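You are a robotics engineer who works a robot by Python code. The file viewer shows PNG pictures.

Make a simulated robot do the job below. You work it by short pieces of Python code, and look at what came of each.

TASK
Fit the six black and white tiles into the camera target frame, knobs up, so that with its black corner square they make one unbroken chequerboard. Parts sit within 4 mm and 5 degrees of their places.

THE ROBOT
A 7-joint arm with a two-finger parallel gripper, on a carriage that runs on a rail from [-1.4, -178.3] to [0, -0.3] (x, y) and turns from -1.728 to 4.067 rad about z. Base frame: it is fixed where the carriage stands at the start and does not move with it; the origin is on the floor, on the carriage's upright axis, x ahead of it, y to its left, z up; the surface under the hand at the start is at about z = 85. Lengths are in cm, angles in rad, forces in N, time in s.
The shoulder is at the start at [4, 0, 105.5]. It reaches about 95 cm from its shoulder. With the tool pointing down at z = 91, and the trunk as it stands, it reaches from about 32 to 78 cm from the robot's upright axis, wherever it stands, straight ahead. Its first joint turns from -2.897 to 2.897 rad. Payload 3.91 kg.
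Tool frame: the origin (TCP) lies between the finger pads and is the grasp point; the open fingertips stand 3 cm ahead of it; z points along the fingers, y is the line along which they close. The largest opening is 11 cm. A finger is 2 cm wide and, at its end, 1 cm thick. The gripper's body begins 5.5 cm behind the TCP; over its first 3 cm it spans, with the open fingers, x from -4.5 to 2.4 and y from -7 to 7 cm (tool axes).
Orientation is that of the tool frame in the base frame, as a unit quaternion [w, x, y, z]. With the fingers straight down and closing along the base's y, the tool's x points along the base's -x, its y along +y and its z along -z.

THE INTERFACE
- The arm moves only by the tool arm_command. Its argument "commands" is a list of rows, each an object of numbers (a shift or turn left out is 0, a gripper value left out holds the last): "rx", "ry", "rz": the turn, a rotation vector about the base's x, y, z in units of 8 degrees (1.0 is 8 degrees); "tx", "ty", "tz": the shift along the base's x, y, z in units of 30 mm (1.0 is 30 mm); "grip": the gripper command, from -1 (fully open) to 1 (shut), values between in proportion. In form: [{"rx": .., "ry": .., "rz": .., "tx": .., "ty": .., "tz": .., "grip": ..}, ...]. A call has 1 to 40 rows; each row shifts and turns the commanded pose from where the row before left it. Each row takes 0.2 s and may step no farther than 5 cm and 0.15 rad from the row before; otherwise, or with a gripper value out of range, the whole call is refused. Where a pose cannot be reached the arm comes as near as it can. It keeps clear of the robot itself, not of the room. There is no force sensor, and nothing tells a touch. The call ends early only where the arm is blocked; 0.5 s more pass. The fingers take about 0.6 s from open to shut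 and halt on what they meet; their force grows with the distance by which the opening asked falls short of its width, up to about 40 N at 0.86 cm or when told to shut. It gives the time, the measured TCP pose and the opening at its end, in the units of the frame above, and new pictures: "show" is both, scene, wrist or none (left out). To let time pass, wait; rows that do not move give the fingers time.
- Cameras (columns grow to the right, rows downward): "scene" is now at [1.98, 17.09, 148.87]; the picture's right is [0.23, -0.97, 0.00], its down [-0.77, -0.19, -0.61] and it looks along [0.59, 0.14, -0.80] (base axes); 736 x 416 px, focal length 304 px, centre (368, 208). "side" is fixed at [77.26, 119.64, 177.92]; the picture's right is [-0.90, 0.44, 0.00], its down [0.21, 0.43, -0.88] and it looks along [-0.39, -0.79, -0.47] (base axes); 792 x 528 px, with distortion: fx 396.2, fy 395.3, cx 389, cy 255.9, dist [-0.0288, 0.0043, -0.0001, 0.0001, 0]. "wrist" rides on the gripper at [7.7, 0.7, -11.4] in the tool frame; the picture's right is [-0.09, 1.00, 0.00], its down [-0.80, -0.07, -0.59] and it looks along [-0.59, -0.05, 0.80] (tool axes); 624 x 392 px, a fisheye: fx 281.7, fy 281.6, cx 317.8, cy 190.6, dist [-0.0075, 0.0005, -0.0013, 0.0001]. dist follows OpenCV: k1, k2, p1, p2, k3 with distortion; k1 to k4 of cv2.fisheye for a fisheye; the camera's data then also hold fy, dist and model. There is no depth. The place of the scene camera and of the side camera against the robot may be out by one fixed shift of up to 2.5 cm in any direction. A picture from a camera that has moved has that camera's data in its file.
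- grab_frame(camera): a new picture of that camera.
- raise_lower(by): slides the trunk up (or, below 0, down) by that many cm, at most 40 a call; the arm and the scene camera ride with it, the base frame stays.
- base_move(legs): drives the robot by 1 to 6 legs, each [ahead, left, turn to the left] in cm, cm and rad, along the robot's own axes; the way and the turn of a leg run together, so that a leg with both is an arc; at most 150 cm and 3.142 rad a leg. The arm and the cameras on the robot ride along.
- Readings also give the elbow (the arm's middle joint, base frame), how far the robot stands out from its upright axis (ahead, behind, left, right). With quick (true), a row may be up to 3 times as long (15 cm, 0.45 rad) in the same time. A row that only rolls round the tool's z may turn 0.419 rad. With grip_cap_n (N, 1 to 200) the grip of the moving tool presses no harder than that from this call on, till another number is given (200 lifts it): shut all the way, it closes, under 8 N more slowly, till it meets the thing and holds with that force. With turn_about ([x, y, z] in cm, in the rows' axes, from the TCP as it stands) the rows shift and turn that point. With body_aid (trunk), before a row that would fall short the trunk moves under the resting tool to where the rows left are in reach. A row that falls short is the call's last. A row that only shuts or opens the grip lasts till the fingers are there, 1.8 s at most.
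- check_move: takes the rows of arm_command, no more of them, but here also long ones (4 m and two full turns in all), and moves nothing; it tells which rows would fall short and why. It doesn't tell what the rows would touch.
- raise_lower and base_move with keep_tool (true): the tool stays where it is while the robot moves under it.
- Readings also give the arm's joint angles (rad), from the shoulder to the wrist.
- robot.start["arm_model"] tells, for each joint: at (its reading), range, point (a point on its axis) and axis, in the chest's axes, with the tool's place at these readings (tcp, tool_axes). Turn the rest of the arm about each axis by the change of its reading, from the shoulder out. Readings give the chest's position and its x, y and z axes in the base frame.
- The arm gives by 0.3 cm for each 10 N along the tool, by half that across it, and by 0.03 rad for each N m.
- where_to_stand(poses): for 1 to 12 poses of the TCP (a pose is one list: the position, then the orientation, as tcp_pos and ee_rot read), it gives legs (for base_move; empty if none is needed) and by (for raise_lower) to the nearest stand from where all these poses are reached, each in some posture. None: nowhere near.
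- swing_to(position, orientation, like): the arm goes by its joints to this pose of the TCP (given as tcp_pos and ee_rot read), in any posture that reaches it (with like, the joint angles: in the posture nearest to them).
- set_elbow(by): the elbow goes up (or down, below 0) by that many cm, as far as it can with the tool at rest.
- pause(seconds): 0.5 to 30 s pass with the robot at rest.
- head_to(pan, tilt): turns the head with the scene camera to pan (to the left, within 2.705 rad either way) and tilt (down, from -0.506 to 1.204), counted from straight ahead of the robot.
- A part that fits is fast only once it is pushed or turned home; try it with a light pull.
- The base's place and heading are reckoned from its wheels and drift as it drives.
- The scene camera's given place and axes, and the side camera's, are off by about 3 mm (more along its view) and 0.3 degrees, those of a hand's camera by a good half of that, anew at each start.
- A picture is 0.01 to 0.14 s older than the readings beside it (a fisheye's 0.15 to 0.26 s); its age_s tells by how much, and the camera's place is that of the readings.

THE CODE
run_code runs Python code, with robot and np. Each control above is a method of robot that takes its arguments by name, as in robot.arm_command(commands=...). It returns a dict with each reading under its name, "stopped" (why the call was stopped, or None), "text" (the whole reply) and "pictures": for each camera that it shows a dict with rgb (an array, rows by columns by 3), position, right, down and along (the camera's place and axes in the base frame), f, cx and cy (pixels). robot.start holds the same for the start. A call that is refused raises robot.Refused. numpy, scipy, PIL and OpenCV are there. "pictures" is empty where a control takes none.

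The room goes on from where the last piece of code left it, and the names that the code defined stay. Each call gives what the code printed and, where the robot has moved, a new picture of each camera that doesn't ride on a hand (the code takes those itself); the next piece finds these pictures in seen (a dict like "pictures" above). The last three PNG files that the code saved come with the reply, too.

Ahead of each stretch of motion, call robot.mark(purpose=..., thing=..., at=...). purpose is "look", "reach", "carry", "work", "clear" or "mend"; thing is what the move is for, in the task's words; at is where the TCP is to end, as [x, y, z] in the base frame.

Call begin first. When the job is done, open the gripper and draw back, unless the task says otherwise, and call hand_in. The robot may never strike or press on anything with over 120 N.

Request:
begin()

```text
The code runs in /workdir/runs/start0.
clock: 0.0
tcp_pos: [42.46, 25.98, 113.8]
ee_rot: [0.0, 0.001, 1.0, 0.0]
grip_width: 10.98
joint angles: [-0.733, 0.195, -0.162, 1.696, 0.033, 1.253, 0.564]
elbow: [12.65, 6.76, 142.13]
trunk travel left (down, up): [-50.0, 9.0]
robot x, y, heading: [-0.1, 0.16, 0.001]
stands out: [47.8, 20.9, 33.0, 199.4]
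chest position: [-0.09, 0.14, 105.41]
chest axes: [[1.0, 0.0, 0.0], [0.0, 1.0, 0.0], [0.0, 0.0, 1.0]]
head pan, tilt: [0.236, 0.92]
at 0 s; pictures: scene, side
```

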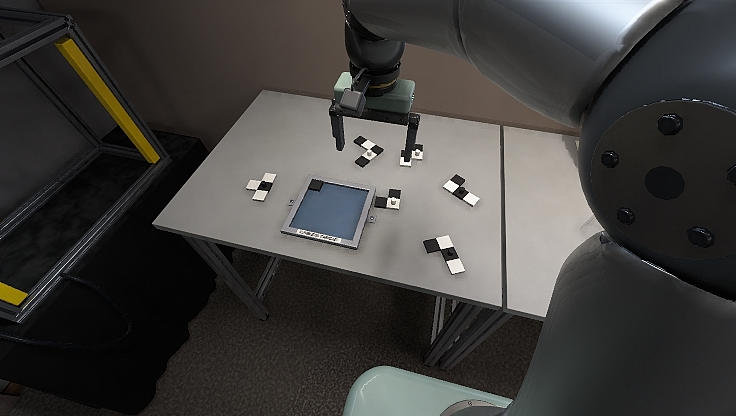

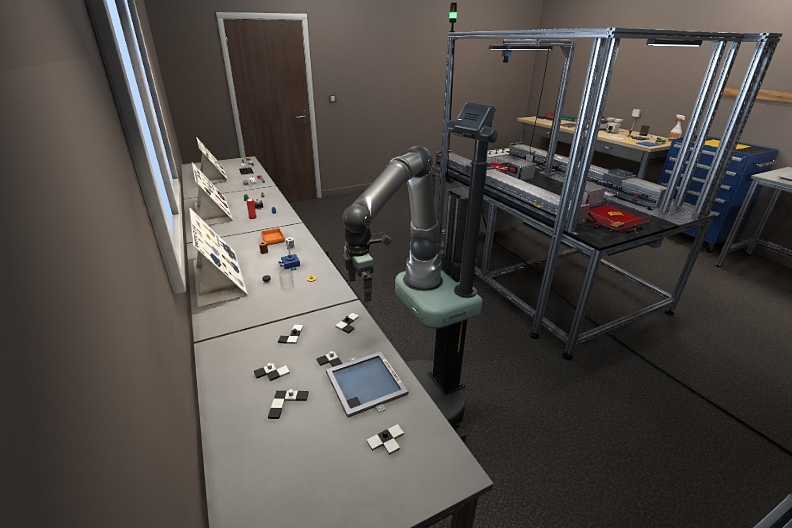

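```python
import cv2, json
from PIL import Image
print(robot.start.keys())
for k,v in robot.start.items():
    if k not in('pictures',): print(k, v)
pics={}
for c in ['scene','side','wrist']:
    r=robot.grab_frame(camera=c)
    p=r['pictures'][c]; pics[c]=p
    print(c,{k:v for k,v in p.items() if k!='rgb'})
def up(rgb,box,s,name):
    x0,y0,x1,y1=box
    im=cv2.resize(rgb[y0:y1,x0:x1],None,fx=s,fy=s,interpolation=cv2.INTER_CUBIC)
    Image.fromarray(im).save(name)
up(pics['scene']['rgb'],(230,120,500,290),5,'a.png')
up(pics['side']['rgb'],(235,300,425,465),6,'b.png')
up(pics['wrist']['rgb'],(0,0,624,392),2,'c.png')
```

```text
dict_keys(['stopped', 'text', 'clock', 'tcp_pos', 'ee_rot', 'grip_width', 'joint angles', 'elbow', 'trunk travel left (down, up)', 'robot x, y, heading', 'stands out', 'chest position', 'chest axes', 'head pan, tilt', 'pictures', 'arm_model'])
stopped None
text clock: 0.0
tcp_pos: [42.46, 25.98, 113.8]
ee_rot: [0.0, 0.001, 1.0, 0.0]
grip_width: 10.98
joint angles: [-0.733, 0.195, -0.162, 1.696, 0.033, 1.253, 0.564]
elbow: [12.65, 6.76, 142.13]
trunk travel left (down, up): [-50.0, 9.0]
robot x, y, heading: [-0.1, 0.16, 0.001]
stands out: [47.8, 20.9, 33.0, 199.4]
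chest position: [-0.09, 0.14, 105.41]
chest axes: [[1.0, 0.0, 0.0], [0.0, 1.0, 0.0], [0.0, 0.0, 1.0]]
head pan, tilt: [0.236, 0.92]
clock 0.0
tcp_pos [42.46, 25.98, 113.8]
ee_rot [0.0, 0.001, 1.0, 0.0]
grip_width 10.98
joint angles [-0.733, 0.195, -0.162, 1.696, 0.033, 1.253, 0.564]
elbow [12.65, 6.76, 142.13]
trunk travel left (down, up) [-50.0, 9.0]
robot x, y, heading [-0.1, 0.16, 0.001]
stands out [47.8, 20.9, 33.0, 199.4]
chest position [-0.09, 0.14, 105.41]
chest axes [[1.0, 0.0, 0.0], [0.0, 1.0, 0.0], [0.0, 0.0, 1.0]]
head pan, tilt [0.236, 0.92]
arm_model {'at': [-0.73356, 0.1953, -0.16197, 1.69576, 0.03299, 1.25315, 0.56409], 'range': [[-2.86234, 2.86234], [-1.46608, 2.05949], [-2.56563, 2.56563], [0.03491, 2.56563], [-2.86234, 2.86234], [-2.00713, 2.00713], [-3.00197, 3.00197]], 'point': [[4.0, 0.0, -16.0], [4.0, 0.0, 0.0], [5.64, 1.48, 11.18], [12.6, 6.93, 36.55], [22.78, 13.52, 36.55], [42.43, 25.96, 28.9], [42.43, 25.96, 21.9]], 'axis': [[0.0, 0.0, -1.0], [-0.6695, 0.7428, 0.0], [0.1441, 0.1299, 0.981], [-0.5431, 0.8391, -0.0313], [0.8028, 0.508, -0.3122], [-0.5347, 0.845, -0.0001], [0.0001, 0.0, -1.0]], 'slides': [False, False, False, False, False, False, False], 'tcp': [42.44, 25.96, 8.4], 'tool_axes': [[-1.0, -0.0001, -0.0001], [-0.0001, 1.0, 0.0], [0.0001, 0.0, -1.0]]}
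scene {'position': array([  1.98,  17.09, 148.87]), 'right': array([ 0.2331, -0.9725,  0.    ]), 'down': array([-0.7732, -0.1853, -0.6065]), 'along': array([ 0.5898,  0.1414, -0.7951]), 'f': 303.8, 'cx': 368.0, 'cy': 208.0, 'age_s': 0.038}
side {'position': array([ 77.26, 119.64, 177.92]), 'right': array([-0.8975,  0.4411,  0.    ]), 'down': array([ 0.2093,  0.4259, -0.8803]), 'along': array([-0.3882, -0.79  , -0.4745]), 'f': 396.2, 'cx': 389.0, 'cy': 255.9, 'fy': 395.3, 'dist': array([-0.0288,  0.0043, -0.0001,  0.0001,  0.    ]), 'model': 'radial', 'age_s': 0.077}
wrist {'position': array([ 34.7 ,  26.48, 125.37]), 'right': array([ 0.0892,  0.996 , -0.0012]), 'down': array([ 0.8005, -0.0709,  0.5952]), 'along': array([ 0.5927, -0.0541, -0.8036]), 'f': 281.7, 'cx': 317.8, 'cy': 190.6, 'fy': 281.6, 'dist': array([-0.0075,  0.0005, -0.0013,  0.0001]), 'model': 'fisheye', 'age_s': 0.237}
at 0 s; pictures: a.png, b.png, c.png
```

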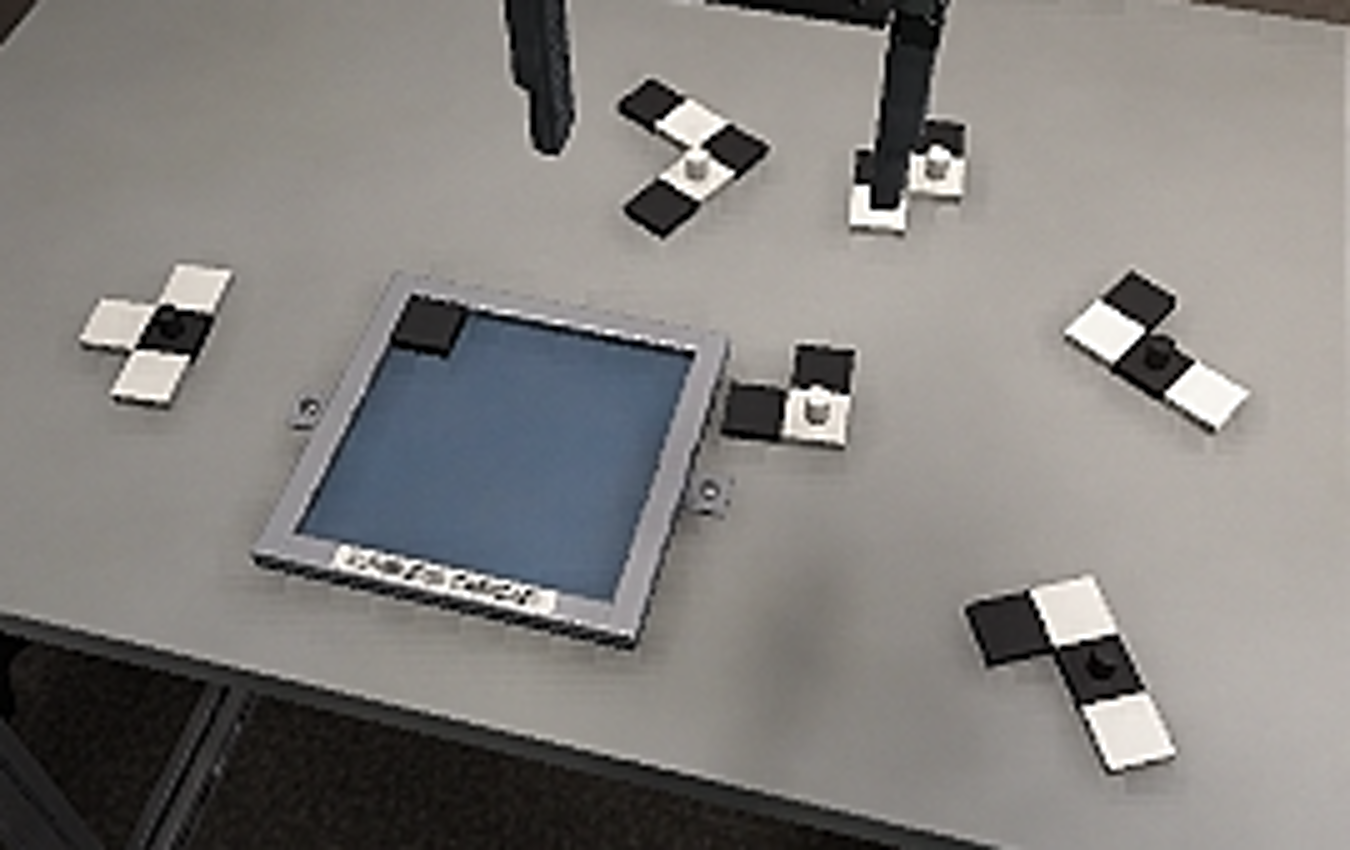

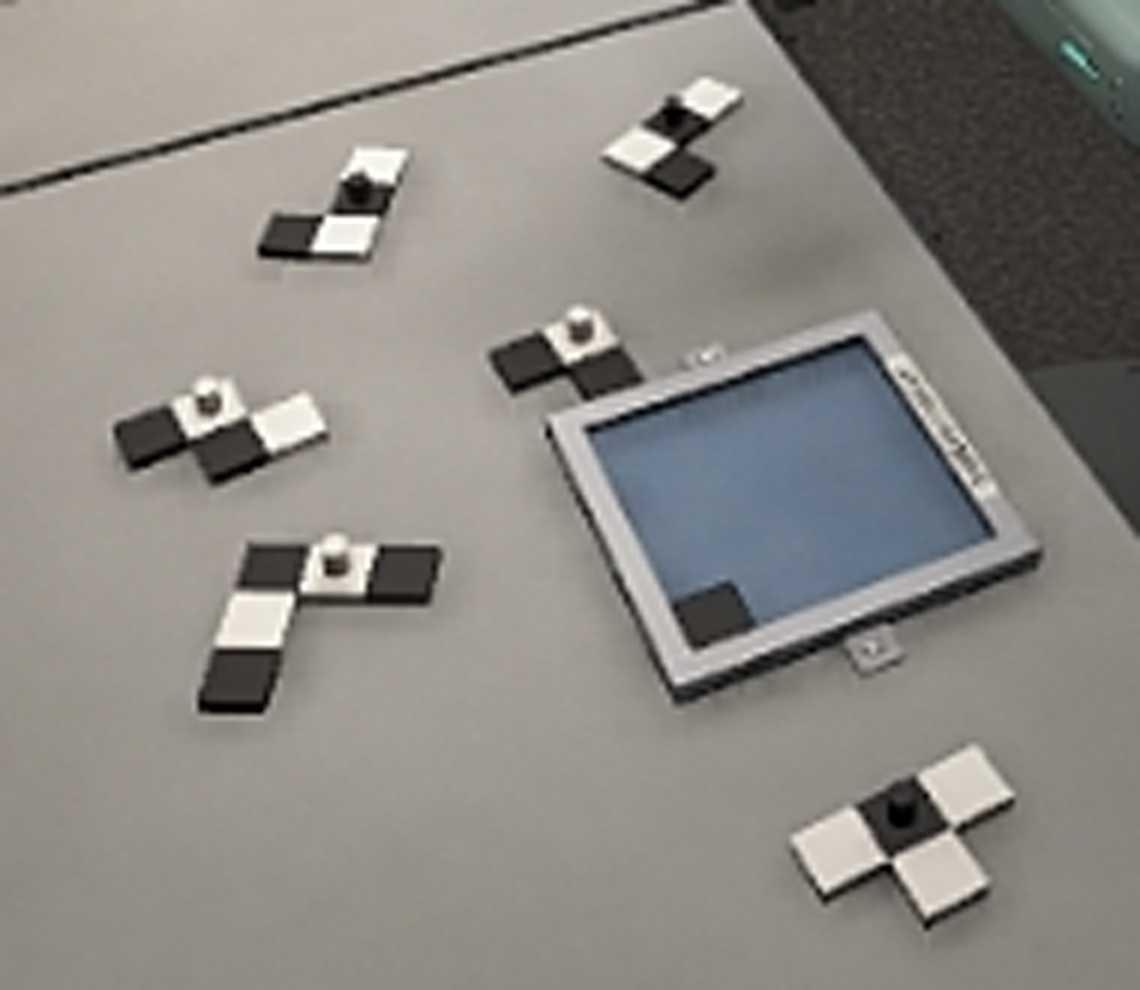

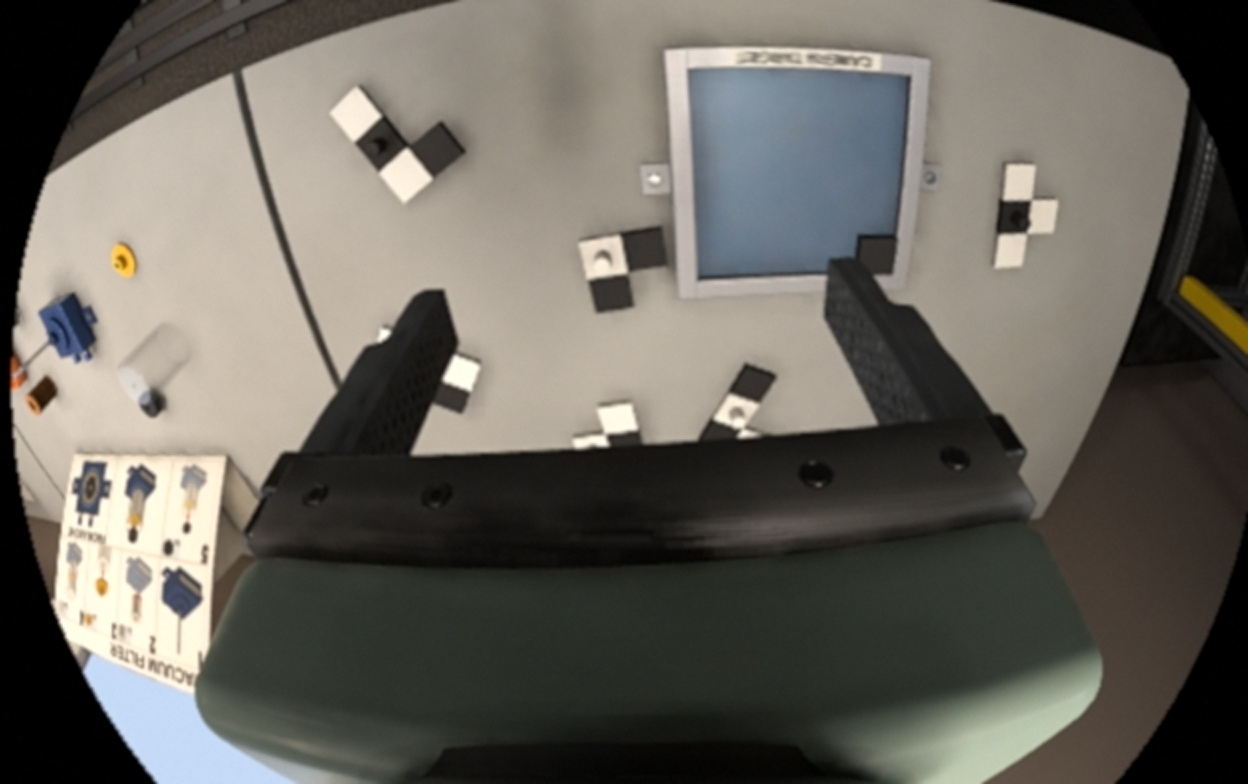

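```python
from scipy.spatial.transform import Rotation as Rot
from scipy.optimize import least_squares
def camR(p): return np.stack([p['right'],p['down'],p['along']]).astype(float)
def proj(p,P):
    P=np.asarray(P,float); R=camR(p)
    X=(P-p['position'])@R.T
    f=p['f']; fy=p.get('fy',f); m=p.get('model')
    if m=='fisheye':
        r=np.hypot(X[...,0],X[...,1]); th=np.arctan2(r,X[...,2]); k=p['dist']
        td=th*(1+k[0]*th**2+k[1]*th**4+k[2]*th**6+k[3]*th**8)
        s=td/np.maximum(r,1e-9); x=X[...,0]*s; y=X[...,1]*s
    else:
        x=X[...,0]/X[...,2]; y=X[...,1]/X[...,2]
        if m=='radial':
            k1,k2,p1,p2,k3=p['dist']; r2=x*x+y*y; c=1+k1*r2+k2*r2**2+k3*r2**3
            x,y=x*c+2*p1*x*y+p2*(r2+2*x*x), y*c+p1*(r2+2*y*y)+2*p2*x*y
    return np.stack([p['cx']+f*x,p['cy']+fy*y],-1)
def ray(p,uv):
    uv=np.asarray(uv,float); f=p['f']; fy=p.get('fy',f); m=p.get('model')
    x=(uv[...,0]-p['cx'])/f; y=(uv[...,1]-p['cy'])/fy
    if m=='fisheye':
        td=np.hypot(x,y); th=td.copy(); k=p['dist']
        for _ in range(20): th=td/(1+k[0]*th**2+k[1]*th**4+k[2]*th**6+k[3]*th**8)
        s=np.sin(th)/np.maximum(td,1e-9); d=np.stack([x*s,y*s,np.cos(th)],-1)
    else:
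        if m=='radial':
            k1,k2,p1,p2,k3=p['dist']; x0,y0=x.copy(),y.copy()
            for _ in range(20):
                r2=x*x+y*y; c=1+k1*r2+k2*r2**2+k3*r2**3
                x,y=(x0-2*p1*x*y-p2*(r2+2*x*x))/c,(y0-p1*(r2+2*y*y)-2*p2*x*y)/c
        d=np.stack([x,y,np.ones_like(x)],-1)
    d=d@np.linalg.inv(camR(p)).T
    return d/np.linalg.norm(d,axis=-1,keepdims=True)
def onz(p,uv,z):
    d=ray(p,uv); t=(z-p['position'][2])/d[...,2]
    return p['position']+d*t[...,None]
def ortho(p,z,xr,yr,s,grid=5):
    # top view: up = +x, left = +y
    xs=xr[1]-(np.arange(int((xr[1]-xr[0])*s)))/s; ys=yr[1]-(np.arange(int((yr[1]-yr[0])*s)))/s
    X,Y=np.meshgrid(xs,ys,indexing='ij'); uv=proj(p,np.stack([X,Y,np.full_like(X,z)],-1)).astype(np.float32)
    im=cv2.remap(p['rgb'],uv[...,0],uv[...,1],cv2.INTER_CUBIC)
    if grid:
        ov=im.copy()
        for x in np.arange(np.ceil(xr[0]/grid)*grid,xr[1],grid):
            r=int(round((xr[1]-x)*s)); cv2.line(ov,(0,r),(im.shape[1],r),(255,0,0),1); cv2.putText(im,'%g'%x,(2,r-2),0,0.45,(255,255,0),1);cv2.putText(ov,'%g'%x,(2,r-2),0,0.45,(255,255,0),1)
        for y in np.arange(np.ceil(yr[0]/grid)*grid,yr[1],grid):
            c=int(round((yr[1]-y)*s)); cv2.line(ov,(c,0),(c,im.shape[0]),(255,0,0),1); cv2.putText(im,'%g'%y,(c+2,12),0,0.45,(255,255,0),1);cv2.putText(ov,'%g'%y,(c+2,12),0,0.45,(255,255,0),1)
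        im=cv2.addWeighted(im,0.75,ov,0.25,0)
    return im
def save(im,n): Image.fromarray(im).save(n)
pics0=pics
for c,n in zip(['scene','side','wrist'],'abc'):
    save(ortho(pics[c],86,(28,80),(0,68),17),n+'.png')
```

```text
at 0 s; pictures: a.png, b.png, c.png
```

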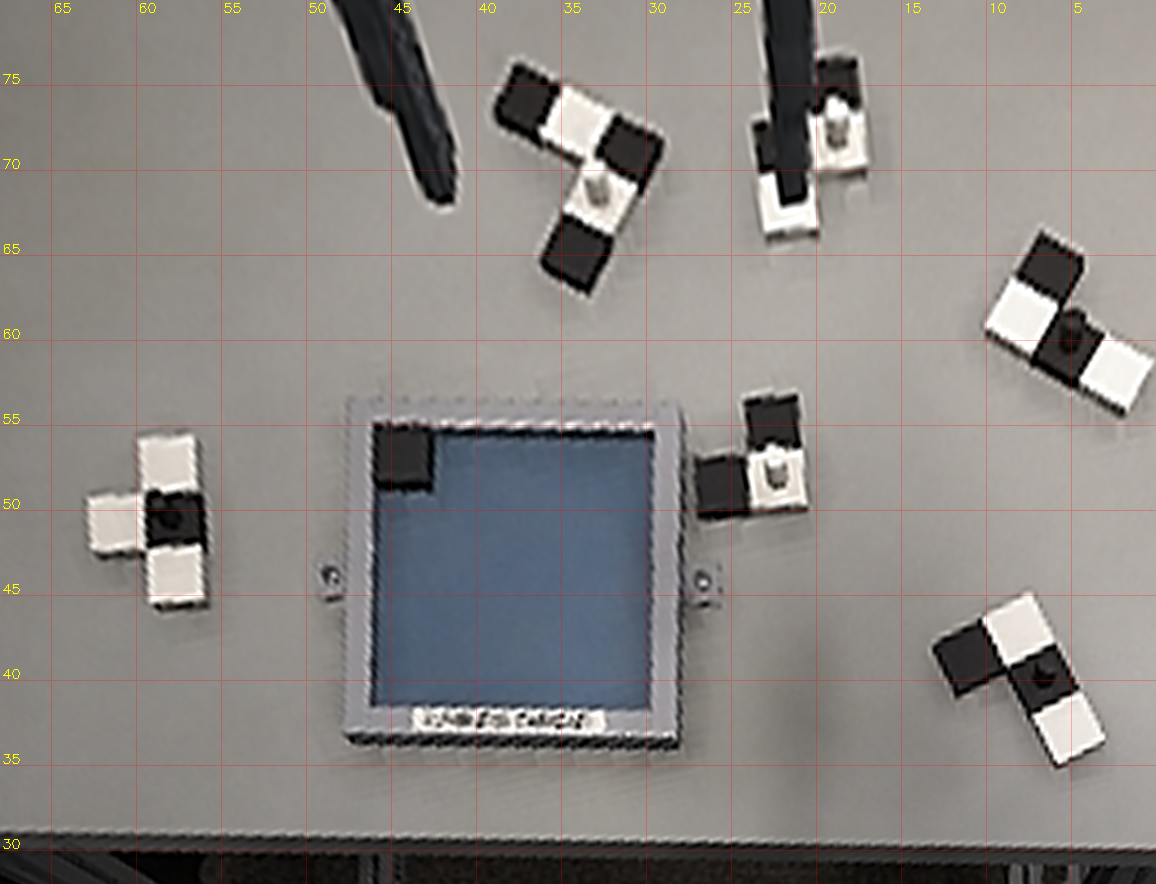

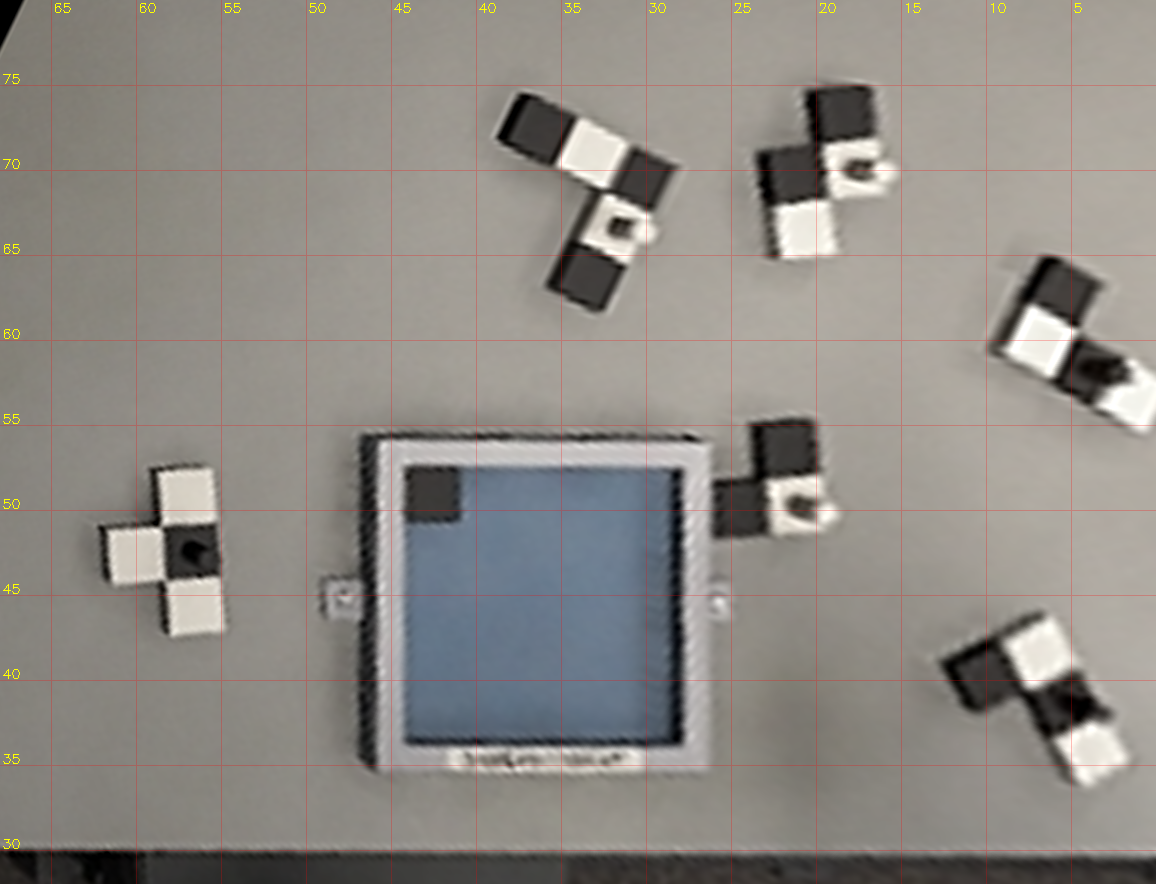

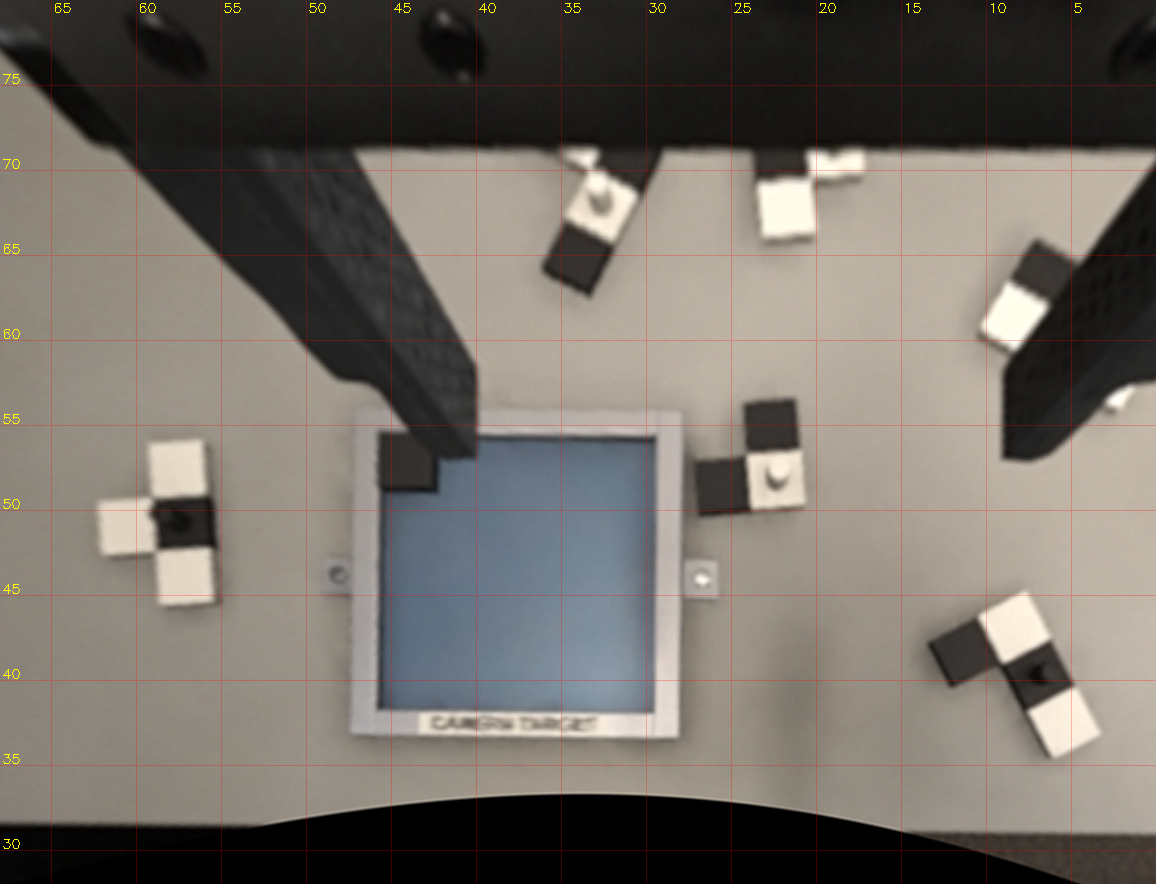

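```python
# local cells (i along local +x, j along local +y), knob at (0,0); colour of knob cell: 1 black, 0 white
T={'T':dict(cells=[(0,0),(1,0),(-1,0),(0,1)],kb=1,pose=[49.2,57.4,3]),
   'V':dict(cells=[(0,0),(-1,0),(1,0),(1,1),(1,2)],kb=0,pose=[67.9,32.6,-26]),
   'S':dict(cells=[(0,0),(1,0),(0,1),(-1,1)],kb=0,pose=[71.5,18.8,4]),
   'La':dict(cells=[(0,0),(0,-1),(0,1),(1,1)],kb=1,pose=[59.7,5.4,-29]),
   'Lb':dict(cells=[(0,0),(-1,0),(1,0),(1,1)],kb=1,pose=[40.3,6.9,28]),
   'v':dict(cells=[(0,0),(1,0),(0,1)],kb=0,pose=[51.8,22.4,4])}
def rotc(c,k):
    i,j=c
    for _ in range(k%4): i,j=-j,i
    return i,j
board={(i,j) for i in range(-2,3) for j in range(-2,3)}-{(2,2)}
sols=[]
def solve(free,names,cur):
    if not names: sols.append(dict(cur)); return
    n=names[0]; t=T[n]
    for k in range(4):
        for (i,j) in free:
            if ((i+j)%2==0)!=bool(t['kb']): continue
            cs={(i+rotc(c,k)[0],j+rotc(c,k)[1]) for c in t['cells']}
            if cs<=free: solve(free-cs,names[1:],cur+[(n,(i,j,k))])
solve(board,list(T),[])
for s in sols:
    print(s,{n:round((s[n][2]*90-T[n]['pose'][2]+180)%360-180) for n in s})
    g={}
    for n,(i,j,k) in s.items():
        for c in T[n]['cells']: g[(i+rotc(c,k)[0],j+rotc(c,k)[1])]=n+('*' if c==(0,0) else '')
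    for i in range(2,-3,-1): print(' '.join('%-4s'%g.get((i,j),'#') for j in range(2,-3,-1)))
up(pics['wrist']['rgb'],(270,10,480,230),5,'a.png')
up(pics['side']['rgb'],(245,340,345,425),11,'b.png')
```

```text
{'T': (-2, 0, 3), 'V': (0, -1, 3), 'S': (-1, 2, 2), 'La': (2, 0, 2), 'Lb': (1, 1, 1), 'v': (-1, -2, 1)} {'T': -93, 'V': -64, 'S': 176, 'La': -151, 'Lb': 62, 'v': 86}
#    La   La*  La   V   
Lb   Lb*  Lb   La   V   
Lb   S    V    V*   V   
S*   S    T    v    v*  
S    T    T*   T    v
at 0 s; pictures: a.png, b.png
```

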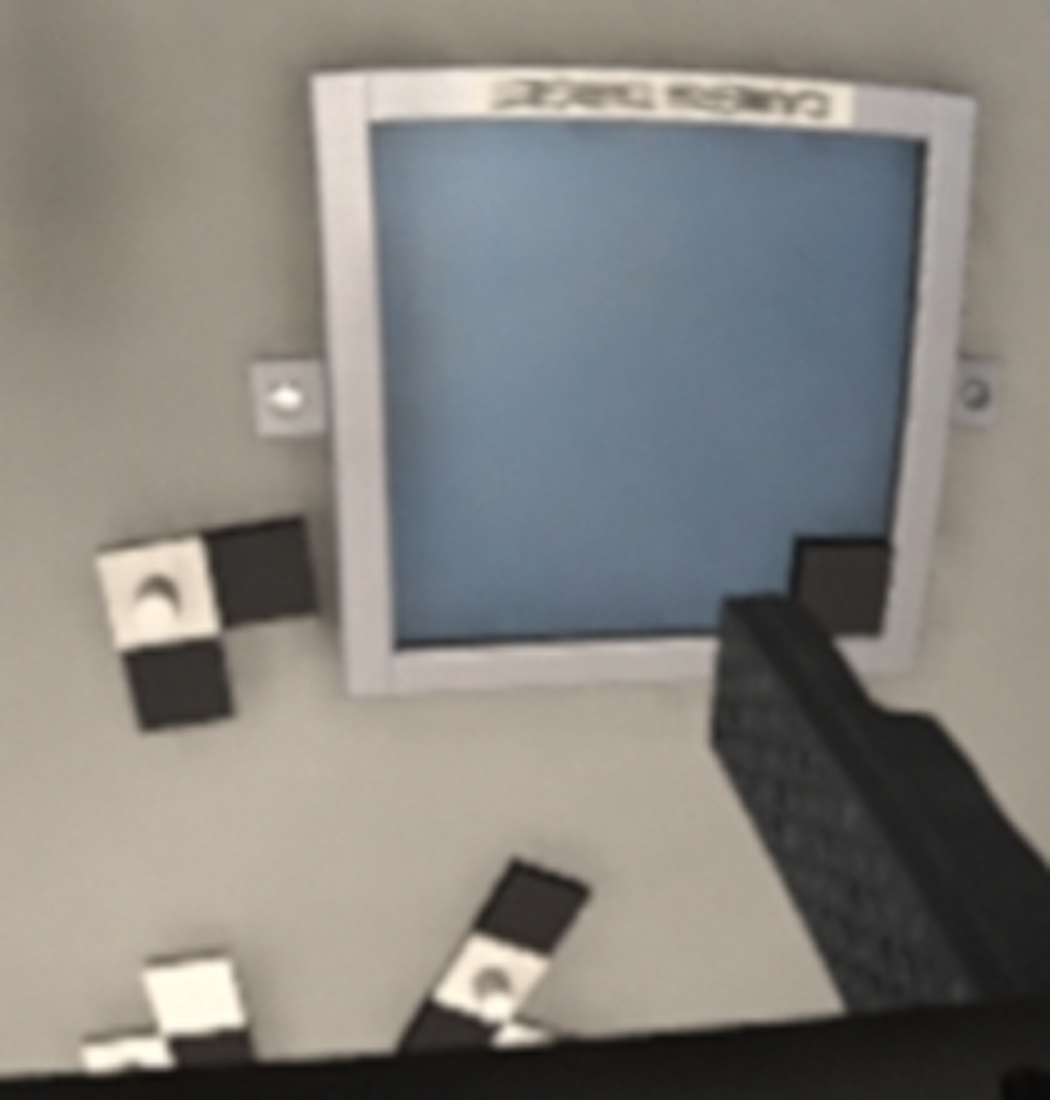

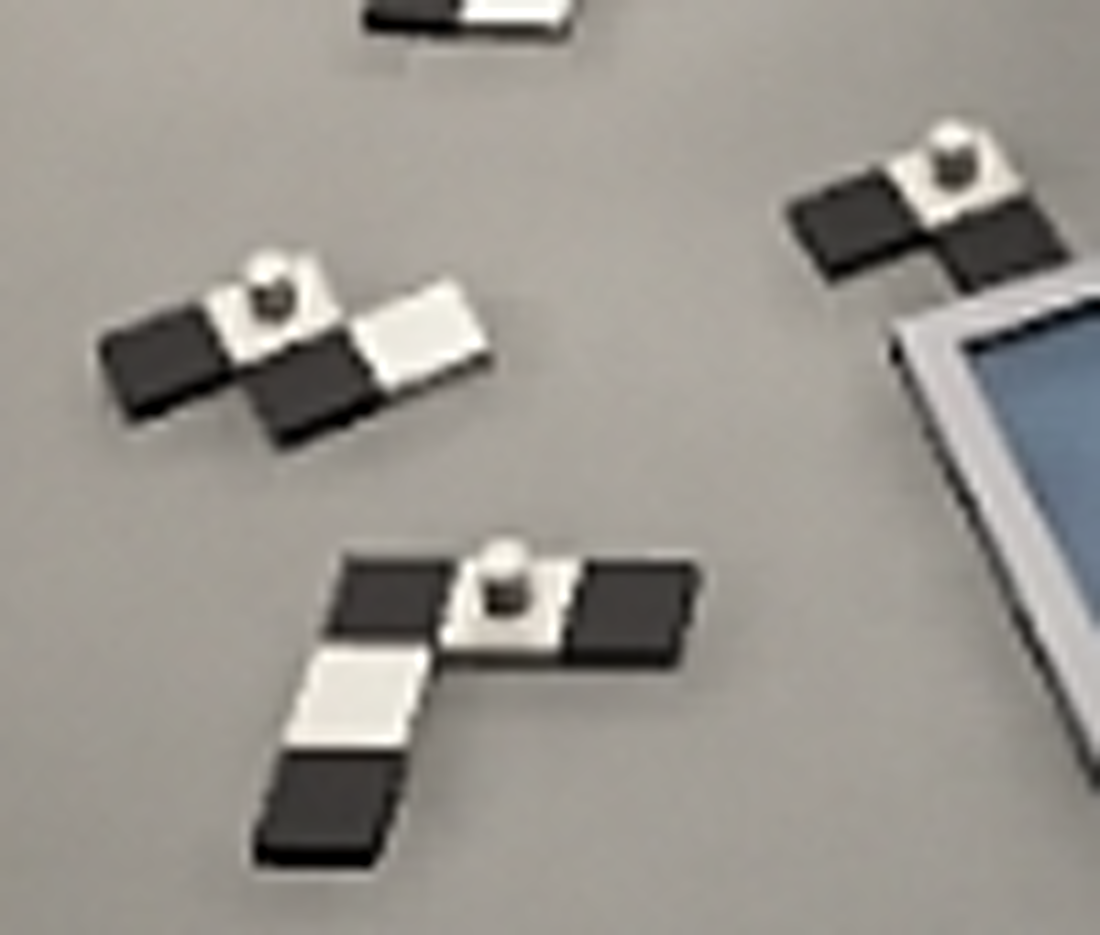

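```python
src=r'''
import numpy as np, cv2
from scipy.ndimage import map_coordinates, gaussian_filter
def Rz(a): c,s=np.cos(a),np.sin(a); return np.array([[c,-s,0],[s,c,0],[0,0,1.]])
def q2R(q): return Rot.from_quat([q[1],q[2],q[3],q[0]]).as_matrix()
R0=np.diag([-1.,1,-1])
def yawR(d): return Rz(np.radians(d))@R0
def toolyaw(R): M=R@R0.T; return np.degrees(np.arctan2(M[1,0],M[0,0]))
# geometry vector names
GN=['p','g','h','fi','fo','fh','ch','cs','rk','hk','fl']
def lin(**k):
    v=np.zeros(len(GN))
    for a,b in k.items(): v[GN.index(a)]=b
    return v
def tile_edges(name):
    # each edge: A,B (3 x nG linear maps), kind, outward normal, colour
    t=T[name]; cs=set(t['cells']); E=[]
    for (i,j) in t['cells']:
        blk=((i+j)%2==0)==bool(t['kb'])
        for d in [(1,0),(0,1),(-1,0),(0,-1)]:
            e=(-d[1],d[0]); inner=(i+d[0],j+d[1]) in cs
            if inner and (d[0]<0 or d[1]<0): continue
            for zz,kind in ([(lin(),'in')] if inner else [(lin(),'top'),(lin(h=-1),'bot')]):
                pts=[]
                for s in(-1,1):
                    pts.append(np.stack([lin(p=i+.5*d[0]+.5*s*e[0],g=0 if inner else -d[0]),lin(p=j+.5*d[1]+.5*s*e[1],g=0 if inner else -d[1]),zz]))
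                E.append((pts[0],pts[1],kind,np.array([d[0],d[1],0.]),'b' if blk else 'w',(i,j)))
    return E
def frame_edges():
    # frame local z=0 : table
    E=[]
    for d in [(1,0),(0,1),(-1,0),(0,-1)]:
        e=(-d[1],d[0])
        for nm,sg in(('fi',-1),('fo',1)):
            pts=[np.stack([lin(**{nm:d[0]+s*e[0]}),lin(**{nm:d[1]+s*e[1]}),lin(fh=1)]) for s in(-1,1)]
            E.append((pts[0],pts[1],'top',sg*np.array([d[0],d[1],0.]),nm,d))
            if nm=='fi':
                pts=[np.stack([lin(**{nm:d[0]+s*e[0]}),lin(**{nm:d[1]+s*e[1]}),lin(fl=1)]) for s in(-1,1)]
                E.append((pts[0],pts[1],'bot',sg*np.array([d[0],d[1],0.]),nm,d))
    for zz,kind in((lin(ch=1),'top'),(lin(fl=1),'bot')):
        E.append((np.stack([lin(cs=1),lin(cs=1),zz]),np.stack([lin(cs=1),lin(fi=1),zz]),kind,np.array([-1.,0,0]),'c',(0,0)))
        E.append((np.stack([lin(cs=1),lin(cs=1),zz]),np.stack([lin(fi=1),lin(cs=1),zz]),kind,np.array([0,-1.,0]),'c',(0,0)))
    return E
EDG={n:tile_edges(n) for n in T}; EDG['F']=frame_edges()
def boxes_of(name,G):
    g=dict(zip(GN,G))
    if name=='F':
        a,b,h=g['fi'],g['fo'],g['fh']
        return [([a,-b,0],[b,b,h]),([-b,-b,0],[-a,b,h]),([-b,a,0],[b,b,h]),([-b,-b,0],[b,-a,h]),([g['cs'],g['cs'],0],[a,a,g['ch']])],[]
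    p=g['p']; r=g['rk']+0.15
    return [([(i-.5)*p+g['g'],(j-.5)*p+g['g'],-g['h']],[(i+.5)*p-g['g'],(j+.5)*p-g['g'],0]) for i,j in T[name]['cells']],[([-r,-r,0],[r,r,g['hk']+.2])]
def grip_boxes(w,m=0.25):
    B=[([-4.5-m,-7.3,-20],[2.4+m,7.3,-5.5+m])]
    for s in(1,-1):
        for (z0,z1,th,hx) in[(-6,0.8,2.3,1.25),(0.8,3+m,1.25,1.05)]:
            ys=sorted([s*(w/2-m),s*(w/2+th+m)]); B.append(([-hx-m,ys[0],z0],[hx+m,ys[1],z1]))
    return B
def hit(P,C,R,t,lo,hi,eps=0.06):
    # is the segment from P to camera C blocked by the box?
    o=(P-t)@R; d=(C-P)@R; L=np.linalg.norm(d,axis=1); d=d/L[:,None]; d=np.where(abs(d)<1e-9,1e-9,d)
    t0=(np.array(lo)-o)/d; t1=(np.array(hi)-o)/d
    a=np.minimum(t0,t1).max(1); b=np.maximum(t0,t1).min(1)
    return (b>np.maximum(a,0)+eps)&(a<L)
def corr(p,c):
    q=dict(p); R=camR(p); U,_,Vt=np.linalg.svd(R); R=U@Vt
    if p.get('model')=='fisheye': q['position']=p['position']+R.T@c[:3]
    else: q['position']=p['position']+c[:3]
    R=Rot.from_rotvec(c[3:6]).as_matrix()@R
    q['right'],q['down'],q['along']=R
    if len(c)>6: q['f']=p['f']*(1+c[6]); q['fy']=p.get('fy',p['f'])*(1+c[6])
    return q
def extract(p,objs,G,names,w=3.0,grip=None,step=2.0,thr=5,minside=2.5):
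    # objs: name->(R,t). returns name -> dict(M,uv,n,tag)
    rgb=p['rgb'].astype(float); gray=gaussian_filter(rgb.mean(2),0.5); C=p['position']; out={}
    H,W=gray.shape
    for name in names:
        R,t=objs[name]; rows=[]
        for A,B,kind,nrm,col,cell in EDG[name]:
            a=R@(A@G)+t; b=R@(B@G)+t; ua,ub=proj(p,a),proj(p,b); L=np.linalg.norm(ua-ub)
            if L<6 or L>1500: continue
            m=max(2.5/L,0.25/np.linalg.norm(a-b)); s=np.linspace(m,1-m,max(2,int(L/step/(2 if name=='F' else 1))))
            P=a+(b-a)*s[:,None]; uv=proj(p,P); tg=proj(p,P+(b-a)*1e-3)-uv; tg/=np.linalg.norm(tg,axis=1)[:,None]
            n=np.stack([-tg[:,1],tg[:,0]],1); nw=R@nrm
            sg=np.sign(((proj(p,P+nw*0.01)-uv)*n).sum(1)); n*=sg[:,None]
            ok=(uv[:,0]>6)&(uv[:,0]<W-7)&(uv[:,1]>6)&(uv[:,1]<H-7)
            if p.get('model')=='fisheye': ok&=np.hypot(uv[:,0]-312,uv[:,1]-196)<290
            front=((C-P)@nw>0)
            hh=G[GN.index('h')] if name!='F' else G[GN.index('fh')]-(G[GN.index('fl')] if col!='fo' else 0)
            sw=abs(((proj(p,P-R[:,2]*hh)-uv)*n).sum(1))
            ww=np.full(len(s),w)
            if kind=='bot':
                ok&=front&(sw>minside+1); ww=np.minimum(w,sw*0.5)
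                if col=='w': ok&=False
            if kind=='top':
                ok&=(~front)|(sw<0.3)|((sw>minside)&(col in('w','fi','fo')))
                ww=np.where(front&(sw>minside),np.minimum(w,np.maximum(sw*0.5,1.5)),w)
            for off in(0,2.5,-2.5):
              for on,(Ro,to) in objs.items():
                bx,kn=boxes_of(on,G); dist=np.linalg.norm(P-C,axis=1)[:,None]/p['f']
                for lo,hi in (bx+kn if off==0 else kn):
                    ok&=~hit(P+nw*(0.02+off*dist)+R[:,2]*0.02,C,Ro,to,lo,hi)
            if grip is not None:
                for lo,hi in grip_boxes(grip[2]): ok&=~hit(P,C,grip[0],grip[1],lo,hi)
            o=np.arange(-w-2,w+2.01,0.25)
            for k in np.where(ok)[0]:
                pr=0
                for tt in(-0.7,0,0.7):
                    q=uv[k]+o[:,None]*n[k]+tt*tg[k]; pr=pr+map_coordinates(gray,[q[:,1],q[:,0]],order=1)/3
                gr=np.gradient(pr,0.25)
                if kind=='in': gr=gr*(1 if col=='b' else -1)
                elif name!='F': gr=gr*(1 if col=='b' else -1)
                elif col=='c': pass
                elif col=='fi': gr=gr*(-1 if kind=='top' else 1)
                else: gr=abs(gr)
                gs=np.convolve(gr,np.ones(5)/5,'same'); gs=np.where(abs(o)<=ww[k],gs,-1e9); i=gs.argmax()
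                if gs[i]<thr or abs(o[i])>ww[k]-0.25: continue
                sl=slice(max(i-6,0),i+7); wt=np.clip(gr[sl]-0.4*gs[i],0,None); d=(wt*o[sl]).sum()/wt.sum()
                rows.append((A+(B-A)*s[k],uv[k]+d*n[k],n[k],(kind,col,bool(front[k])),gs[i]))
        if len(rows)>3: out[name]=dict(M=np.array([r[0] for r in rows]),uv=np.array([r[1] for r in rows]),n=np.array([r[2] for r in rows]),tag=[r[3] for r in rows],st=np.array([r[4] for r in rows]))
    return out
def eres(p,ob,R,t,G): return ((proj(p,(ob['M']@G)@R.T+t)-ob['uv'])*ob['n']).sum(1)
def overlay(p,objs,G,box,s,obs=None,names=None):
    x0,y0,x1,y1=box; im=cv2.resize(p['rgb'][y0:y1,x0:x1],None,fx=s,fy=s,interpolation=cv2.INTER_CUBIC)
    cv=lambda uv:(((uv-[x0,y0]+0.5)*s-0.5)*16).round().astype(np.int32)
    g=dict(zip(GN,G))
    for name,(R,t) in objs.items():
        if names and name not in names: continue
        for A,B,kind,nrm,col,cell in EDG[name]:
            a=R@(A@G)+t; b=R@(B@G)+t
            if kind=='bot' and (p['position']-a)@(R@nrm)<0: continue
            cv2.polylines(im,[cv(proj(p,a+(b-a)*np.linspace(0,1,12)[:,None]))],False,(255,0,0) if kind!='bot' else (0,160,255),1,cv2.LINE_AA,4)
        if name!='F':
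            a=np.linspace(0,2*np.pi,30)
            for z in(0,g['hk']):
                P=np.stack([g['rk']*np.cos(a),g['rk']*np.sin(a),0*a+z],1)@R.T+t
                cv2.polylines(im,[cv(proj(p,P))],False,(255,0,255),1,cv2.LINE_AA,4)
    if obs:
        for ob in obs.values():
            for u in cv(ob['uv']): cv2.circle(im,tuple(int(v) for v in u),24,(0,255,0),-1,cv2.LINE_AA,4)
    return im
'''
open('lib.py','w').write(src); exec(src)
G=np.array([3.2,0.05,0.7,8.1,9.7,1.2,1.1,4.85,0.6,1.5,0.4])
z0=85.2
PO={n:np.array(T[n]['pose'],float) for n in T}; PO['F']=np.array([46.3,37.7,0.])
def mkobjs(PO,z0,G): return {n:(Rz(np.radians(v[2])),np.array([v[0],v[1],z0+(0 if n=='F' else G[2])])) for n,v in PO.items()}
objs=mkobjs(PO,z0,G)
r=robot.start; grip0=(q2R(r['ee_rot']),np.array(r['tcp_pos']),r['grip_width'])
ob=extract(pics0['wrist'],objs,G,list(objs),w=4,grip=grip0)
save(overlay(pics0['wrist'],objs,G,(150,10,550,240),4,ob),'a.png')
```

```text
at 0 s; pictures: a.png
```

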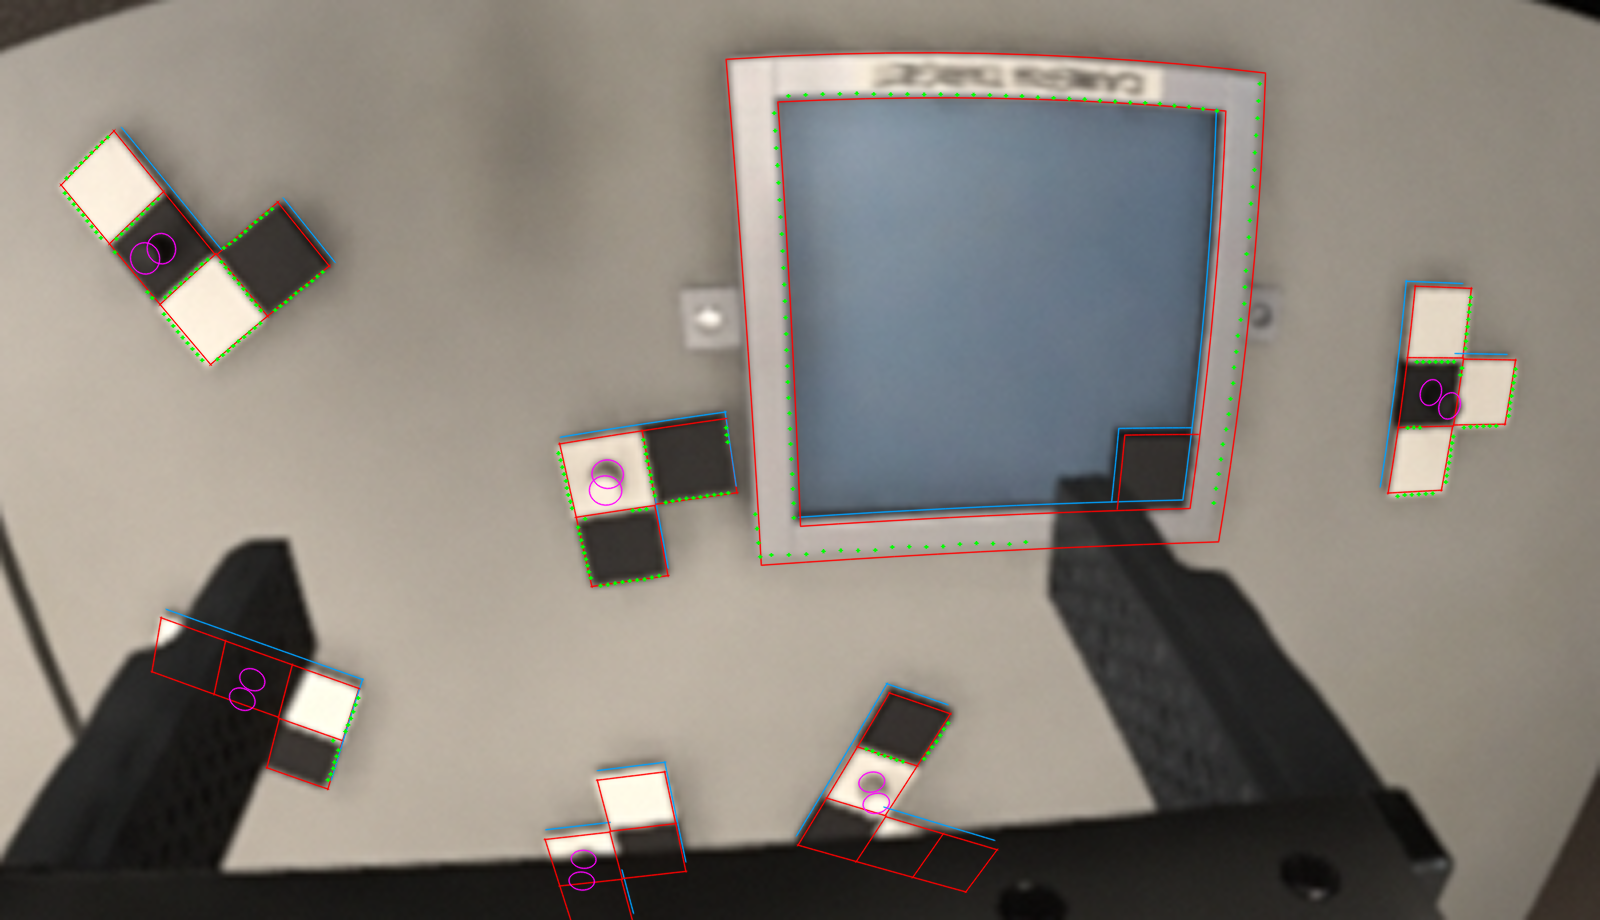

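```python
src2=r'''
S=dict(G=G.copy(),z0=np.array([85.2]),wrist=np.zeros(6),scene=np.zeros(6),side=np.zeros(6),b_wrist=np.zeros(1),b_scene=np.zeros(1),b_side=np.zeros(1))
PRI=dict(G=(G.copy(),np.array([.2,.1,.3,.5,.5,.4,.4,.3,.01,.01,.3])),z0=(np.array([85.]),np.array([.7])),
  wrist=(np.zeros(6),np.array([.2,.2,.2,.004,.004,.004])),scene=(np.zeros(6),np.array([1.5,1.5,1.5,.006,.006,.006])),side=(np.zeros(6),np.array([1.5,1.5,1.5,.006,.006,.006])),
  b_wrist=(np.zeros(1),np.array([.2])),b_scene=(np.zeros(1),np.array([.2])),b_side=(np.zeros(1),np.array([.2])))
for n in PO: S[n+'#0']=PO[n].copy()
CUR={n:n+'#0' for n in PO}
SH=[]
def objpose(S,key,sh=None):
    n,e=key.split('#'); v=S[key]; G=S['G']
    if e[0]=='h':   # in hand: pose relative to the tool (tool with R0 undone)
        R,t=sh['grip'][0]@R0.T,sh['grip'][1]
        return R@Rot.from_rotvec([v[4],v[5],0]).as_matrix()@Rz(np.radians(v[2])), t+R@np.array([v[0],v[1],v[3]])
    if n=='F': z=S['z0'][0]
    elif e[0]=='f': z=S['z0'][0]+G[10]+G[2]
    else: z=S['z0'][0]+G[2]
    return Rz(np.radians(v[2])),np.array([v[0],v[1],z])
def shcam(S,sh):
    p=corr(sh['p'],S[sh['cam']])
    k='n%d'%sh['id']
    if k in S:
        d=S[k]; Rn=Rot.from_rotvec(d[3:]).as_matrix(); t=sh['grip'][1]
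        p['position']=t+Rn@(p['position']-t)+d[:3]
        for a in('right','down','along'): p[a]=Rn@p[a]
    return p
def shobjs(S,sh):
    o={}
    for n,k in sh['keys'].items():
        R,t=objpose(S,k,sh); kn='n%d'%sh['id']
        if k.split('#')[1][0]=='h' and kn in S:
            d=S[kn]; Rn=Rot.from_rotvec(d[3:]).as_matrix(); t0=sh['grip'][1]; R=Rn@R; t=t0+Rn@(t-t0)+d[:3]
        o[n]=(R,t)
    return o
def addshot(cam,p,r):
    sh=dict(cam=cam,p=p,grip=(q2R(r['ee_rot']),np.array(r['tcp_pos'],float),r['grip_width']),keys=dict(CUR),id=len(SH),obs={},r={k:v for k,v in r.items() if k!='pictures'},skip=[])
    SH.append(sh)
    if cam=='wrist':
        S['n%d'%sh['id']]=np.zeros(6); PRI['n%d'%sh['id']]=(np.zeros(6),np.array([.03,.03,.03,.0015,.0015,.0015]))
    return sh
def reex(sh,w=3.0,names=None):
    o=shobjs(S,sh); nm=[n for n in (names or o) if n not in sh['skip']]
    new=extract(shcam(S,sh),o,S['G'],nm,w=w,grip=sh['grip'],step=2.0 if sh['cam']=='wrist' else 1.0)
    if names is None: sh['obs']=new
    else:
        for n in names: sh['obs'].pop(n,None)
        sh['obs'].update(new)
    for n,ob in sh['obs'].items():
        # sign of edge bias: +1 where the normal points from bright to dark
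        ob['bs']=np.array([(0 if t[1]=='fo' else -1 if t[1] in('b','c') else (1 if t[0]!='bot' else -1)) for t in ob['tag']])
        ob['wt']=np.array([0.3 if t[1]=='fo' else 1. for t in ob['tag']])
def shres(S,sh,only=None):
    p=shcam(S,sh); o=shobjs(S,sh)
    return {n:(eres(p,ob,*o[n],S['G'])+ob['bs']*S['b_'+sh['cam']][0])*ob['wt'] for n,ob in sh['obs'].items() if only is None or n in only}
SIG=dict(wrist=0.6,scene=1.0,side=1.0)
def BA(keys,shots,it=6,verbose=True):
    keys=[k for k in keys if k in S]; off=np.cumsum([0]+[len(S[k]) for k in keys]); N=off[-1]
    for _ in range(it):
        Hm=np.eye(N)*1e-6; gv=np.zeros(N)
        for sh in shots:
            if not sh['obs']: continue
            cat=lambda d:np.concatenate(list(d.values()))
            r0=cat(shres(S,sh)); dep={'G','z0',sh['cam'],'b_'+sh['cam'],'n%d'%sh['id']}|{sh['keys'][n] for n in sh['obs']}
            idx=[];J=[]
            for k,o0 in zip(keys,off):
                if k not in dep: continue
                for i in range(len(S[k])):
                    S[k][i]+=1e-5; J.append((cat(shres(S,sh))-r0)/1e-5); S[k][i]-=1e-5; idx.append(o0+i)
            if not idx: continue
            J=np.array(J).T; wt=1/(1+(r0/max(0.35,1.5*np.median(abs(r0))))**2)/SIG[sh['cam']]**2
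            Hm[np.ix_(idx,idx)]+=J.T@(J*wt[:,None]); gv[idx]+=J.T@(wt*r0)
        for k,o0 in zip(keys,off):
            sl=np.arange(o0,o0+len(S[k]))
            if k in PRI: m,s=PRI[k]
            else: m,s=S[k],np.array([1,1,10.])
            Hm[sl,sl]+=1/s**2; gv[sl]+=(S[k]-m)/s**2
        dx=-np.linalg.solve(Hm,gv)
        for k,o0 in zip(keys,off): S[k]=S[k]+dx[o0:o0+len(S[k])]
    sd=np.sqrt(np.diag(np.linalg.inv(Hm)))
    if verbose:
        for k,o0 in zip(keys,off):
            if verbose is True or k in verbose: print(k,np.round(S[k],4 if k in('wrist','scene','side') or k[0]=='n' else 3).tolist(),'+-',np.round(sd[o0:o0+len(S[k])],3).tolist())
def report(shots):
    for sh in shots: print(sh['id'],sh['cam'],{n:(len(r),round(float(np.sqrt(np.mean(r**2))),2)) for n,r in shres(S,sh).items()})
def show(sh,box,s,name,obs=True,names=None): save(overlay(shcam(S,sh),shobjs(S,sh),S['G'],box,s,sh['obs'] if obs else None,names),name)
'''
open('lib2.py','w').write(src2); exec(src2)
for c in['wrist','scene','side']: addshot(c,pics0[c],robot.start)
S['side'][:3]=[1.4,0.7,0]; S['scene'][:3]=[-.1,-.2,0]
for w in(3,2.5,2):
    for sh in SH: reex(sh,w if sh['cam']=='wrist' else 2)
    BA(list(S),SH,verbose=(w==2))
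report(SH)
show(SH[0],(150,10,550,240),4,'a.png'); show(SH[1],(230,120,500,290),5,'b.png'); show(SH[2],(235,300,425,465),6,'c.png')
```

```text
G [3.21, 0.024, 0.652, 8.18, 9.552, 1.217, 1.167, 4.787, 0.6, 1.5, 0.4] +- [0.03, 0.019, 0.214, 0.079, 0.114, 0.22, 0.288, 0.172, 0.01, 0.01, 0.3]
z0 [84.997] +- [0.4]
wrist [-0.0035, -0.0149, -0.0424, -0.0006, 0.0002, 0.0009] +- [0.177, 0.183, 0.188, 0.003, 0.003, 0.003]
scene [0.5643, -0.134, -0.6973, 0.0028, 0.0024, 0.0039] +- [0.386, 0.342, 0.345, 0.003, 0.004, 0.003]
side [1.5385, 0.1421, -0.711, 0.0029, -0.0028, -0.0027] +- [0.58, 0.796, 0.621, 0.003, 0.004, 0.003]
b_wrist [0.197] +- [0.05]
b_scene [0.081] +- [0.056]
b_side [0.061] +- [0.068]
T#0 [49.302, 57.611, 4.013] +- [0.23, 0.318, 0.457]
V#0 [68.114, 32.696, -27.224] +- [0.306, 0.213, 0.559]
S#0 [71.488, 18.836, 5.816] +- [0.332, 0.233, 1.094]
La#0 [59.825, 5.269, -30.162] +- [0.27, 0.276, 0.707]
Lb#0 [40.325, 6.672, 27.555] +- [0.206, 0.262, 0.324]
v#0 [51.877, 22.321, 4.67] +- [0.222, 0.197, 0.49]
F#0 [46.195, 37.55, -0.541] +- [0.207, 0.21, 0.22]
n0 [-0.0008, -0.0, 0.0006, -0.0001, 0.0001, 0.0001] +- [0.03, 0.03, 0.03, 0.001, 0.001, 0.001]
0 wrist {'T': (48, 0.12), 'V': (14, 0.05), 'La': (12, 0.13), 'Lb': (87, 0.11), 'v': (58, 0.13), 'F': (96, 0.11)}
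1 scene {'T': (64, 0.13), 'V': (70, 0.08), 'S': (21, 0.13), 'La': (65, 0.06), 'Lb': (81, 0.12), 'v': (71, 0.16), 'F': (108, 0.13)}
2 side {'T': (68, 0.07), 'V': (77, 0.12), 'S': (51, 0.08), 'La': (34, 0.1), 'Lb': (34, 0.08), 'v': (33, 0.12), 'F': (133, 0.09)}
at 0 s; pictures: a.png, b.png, c.png
```

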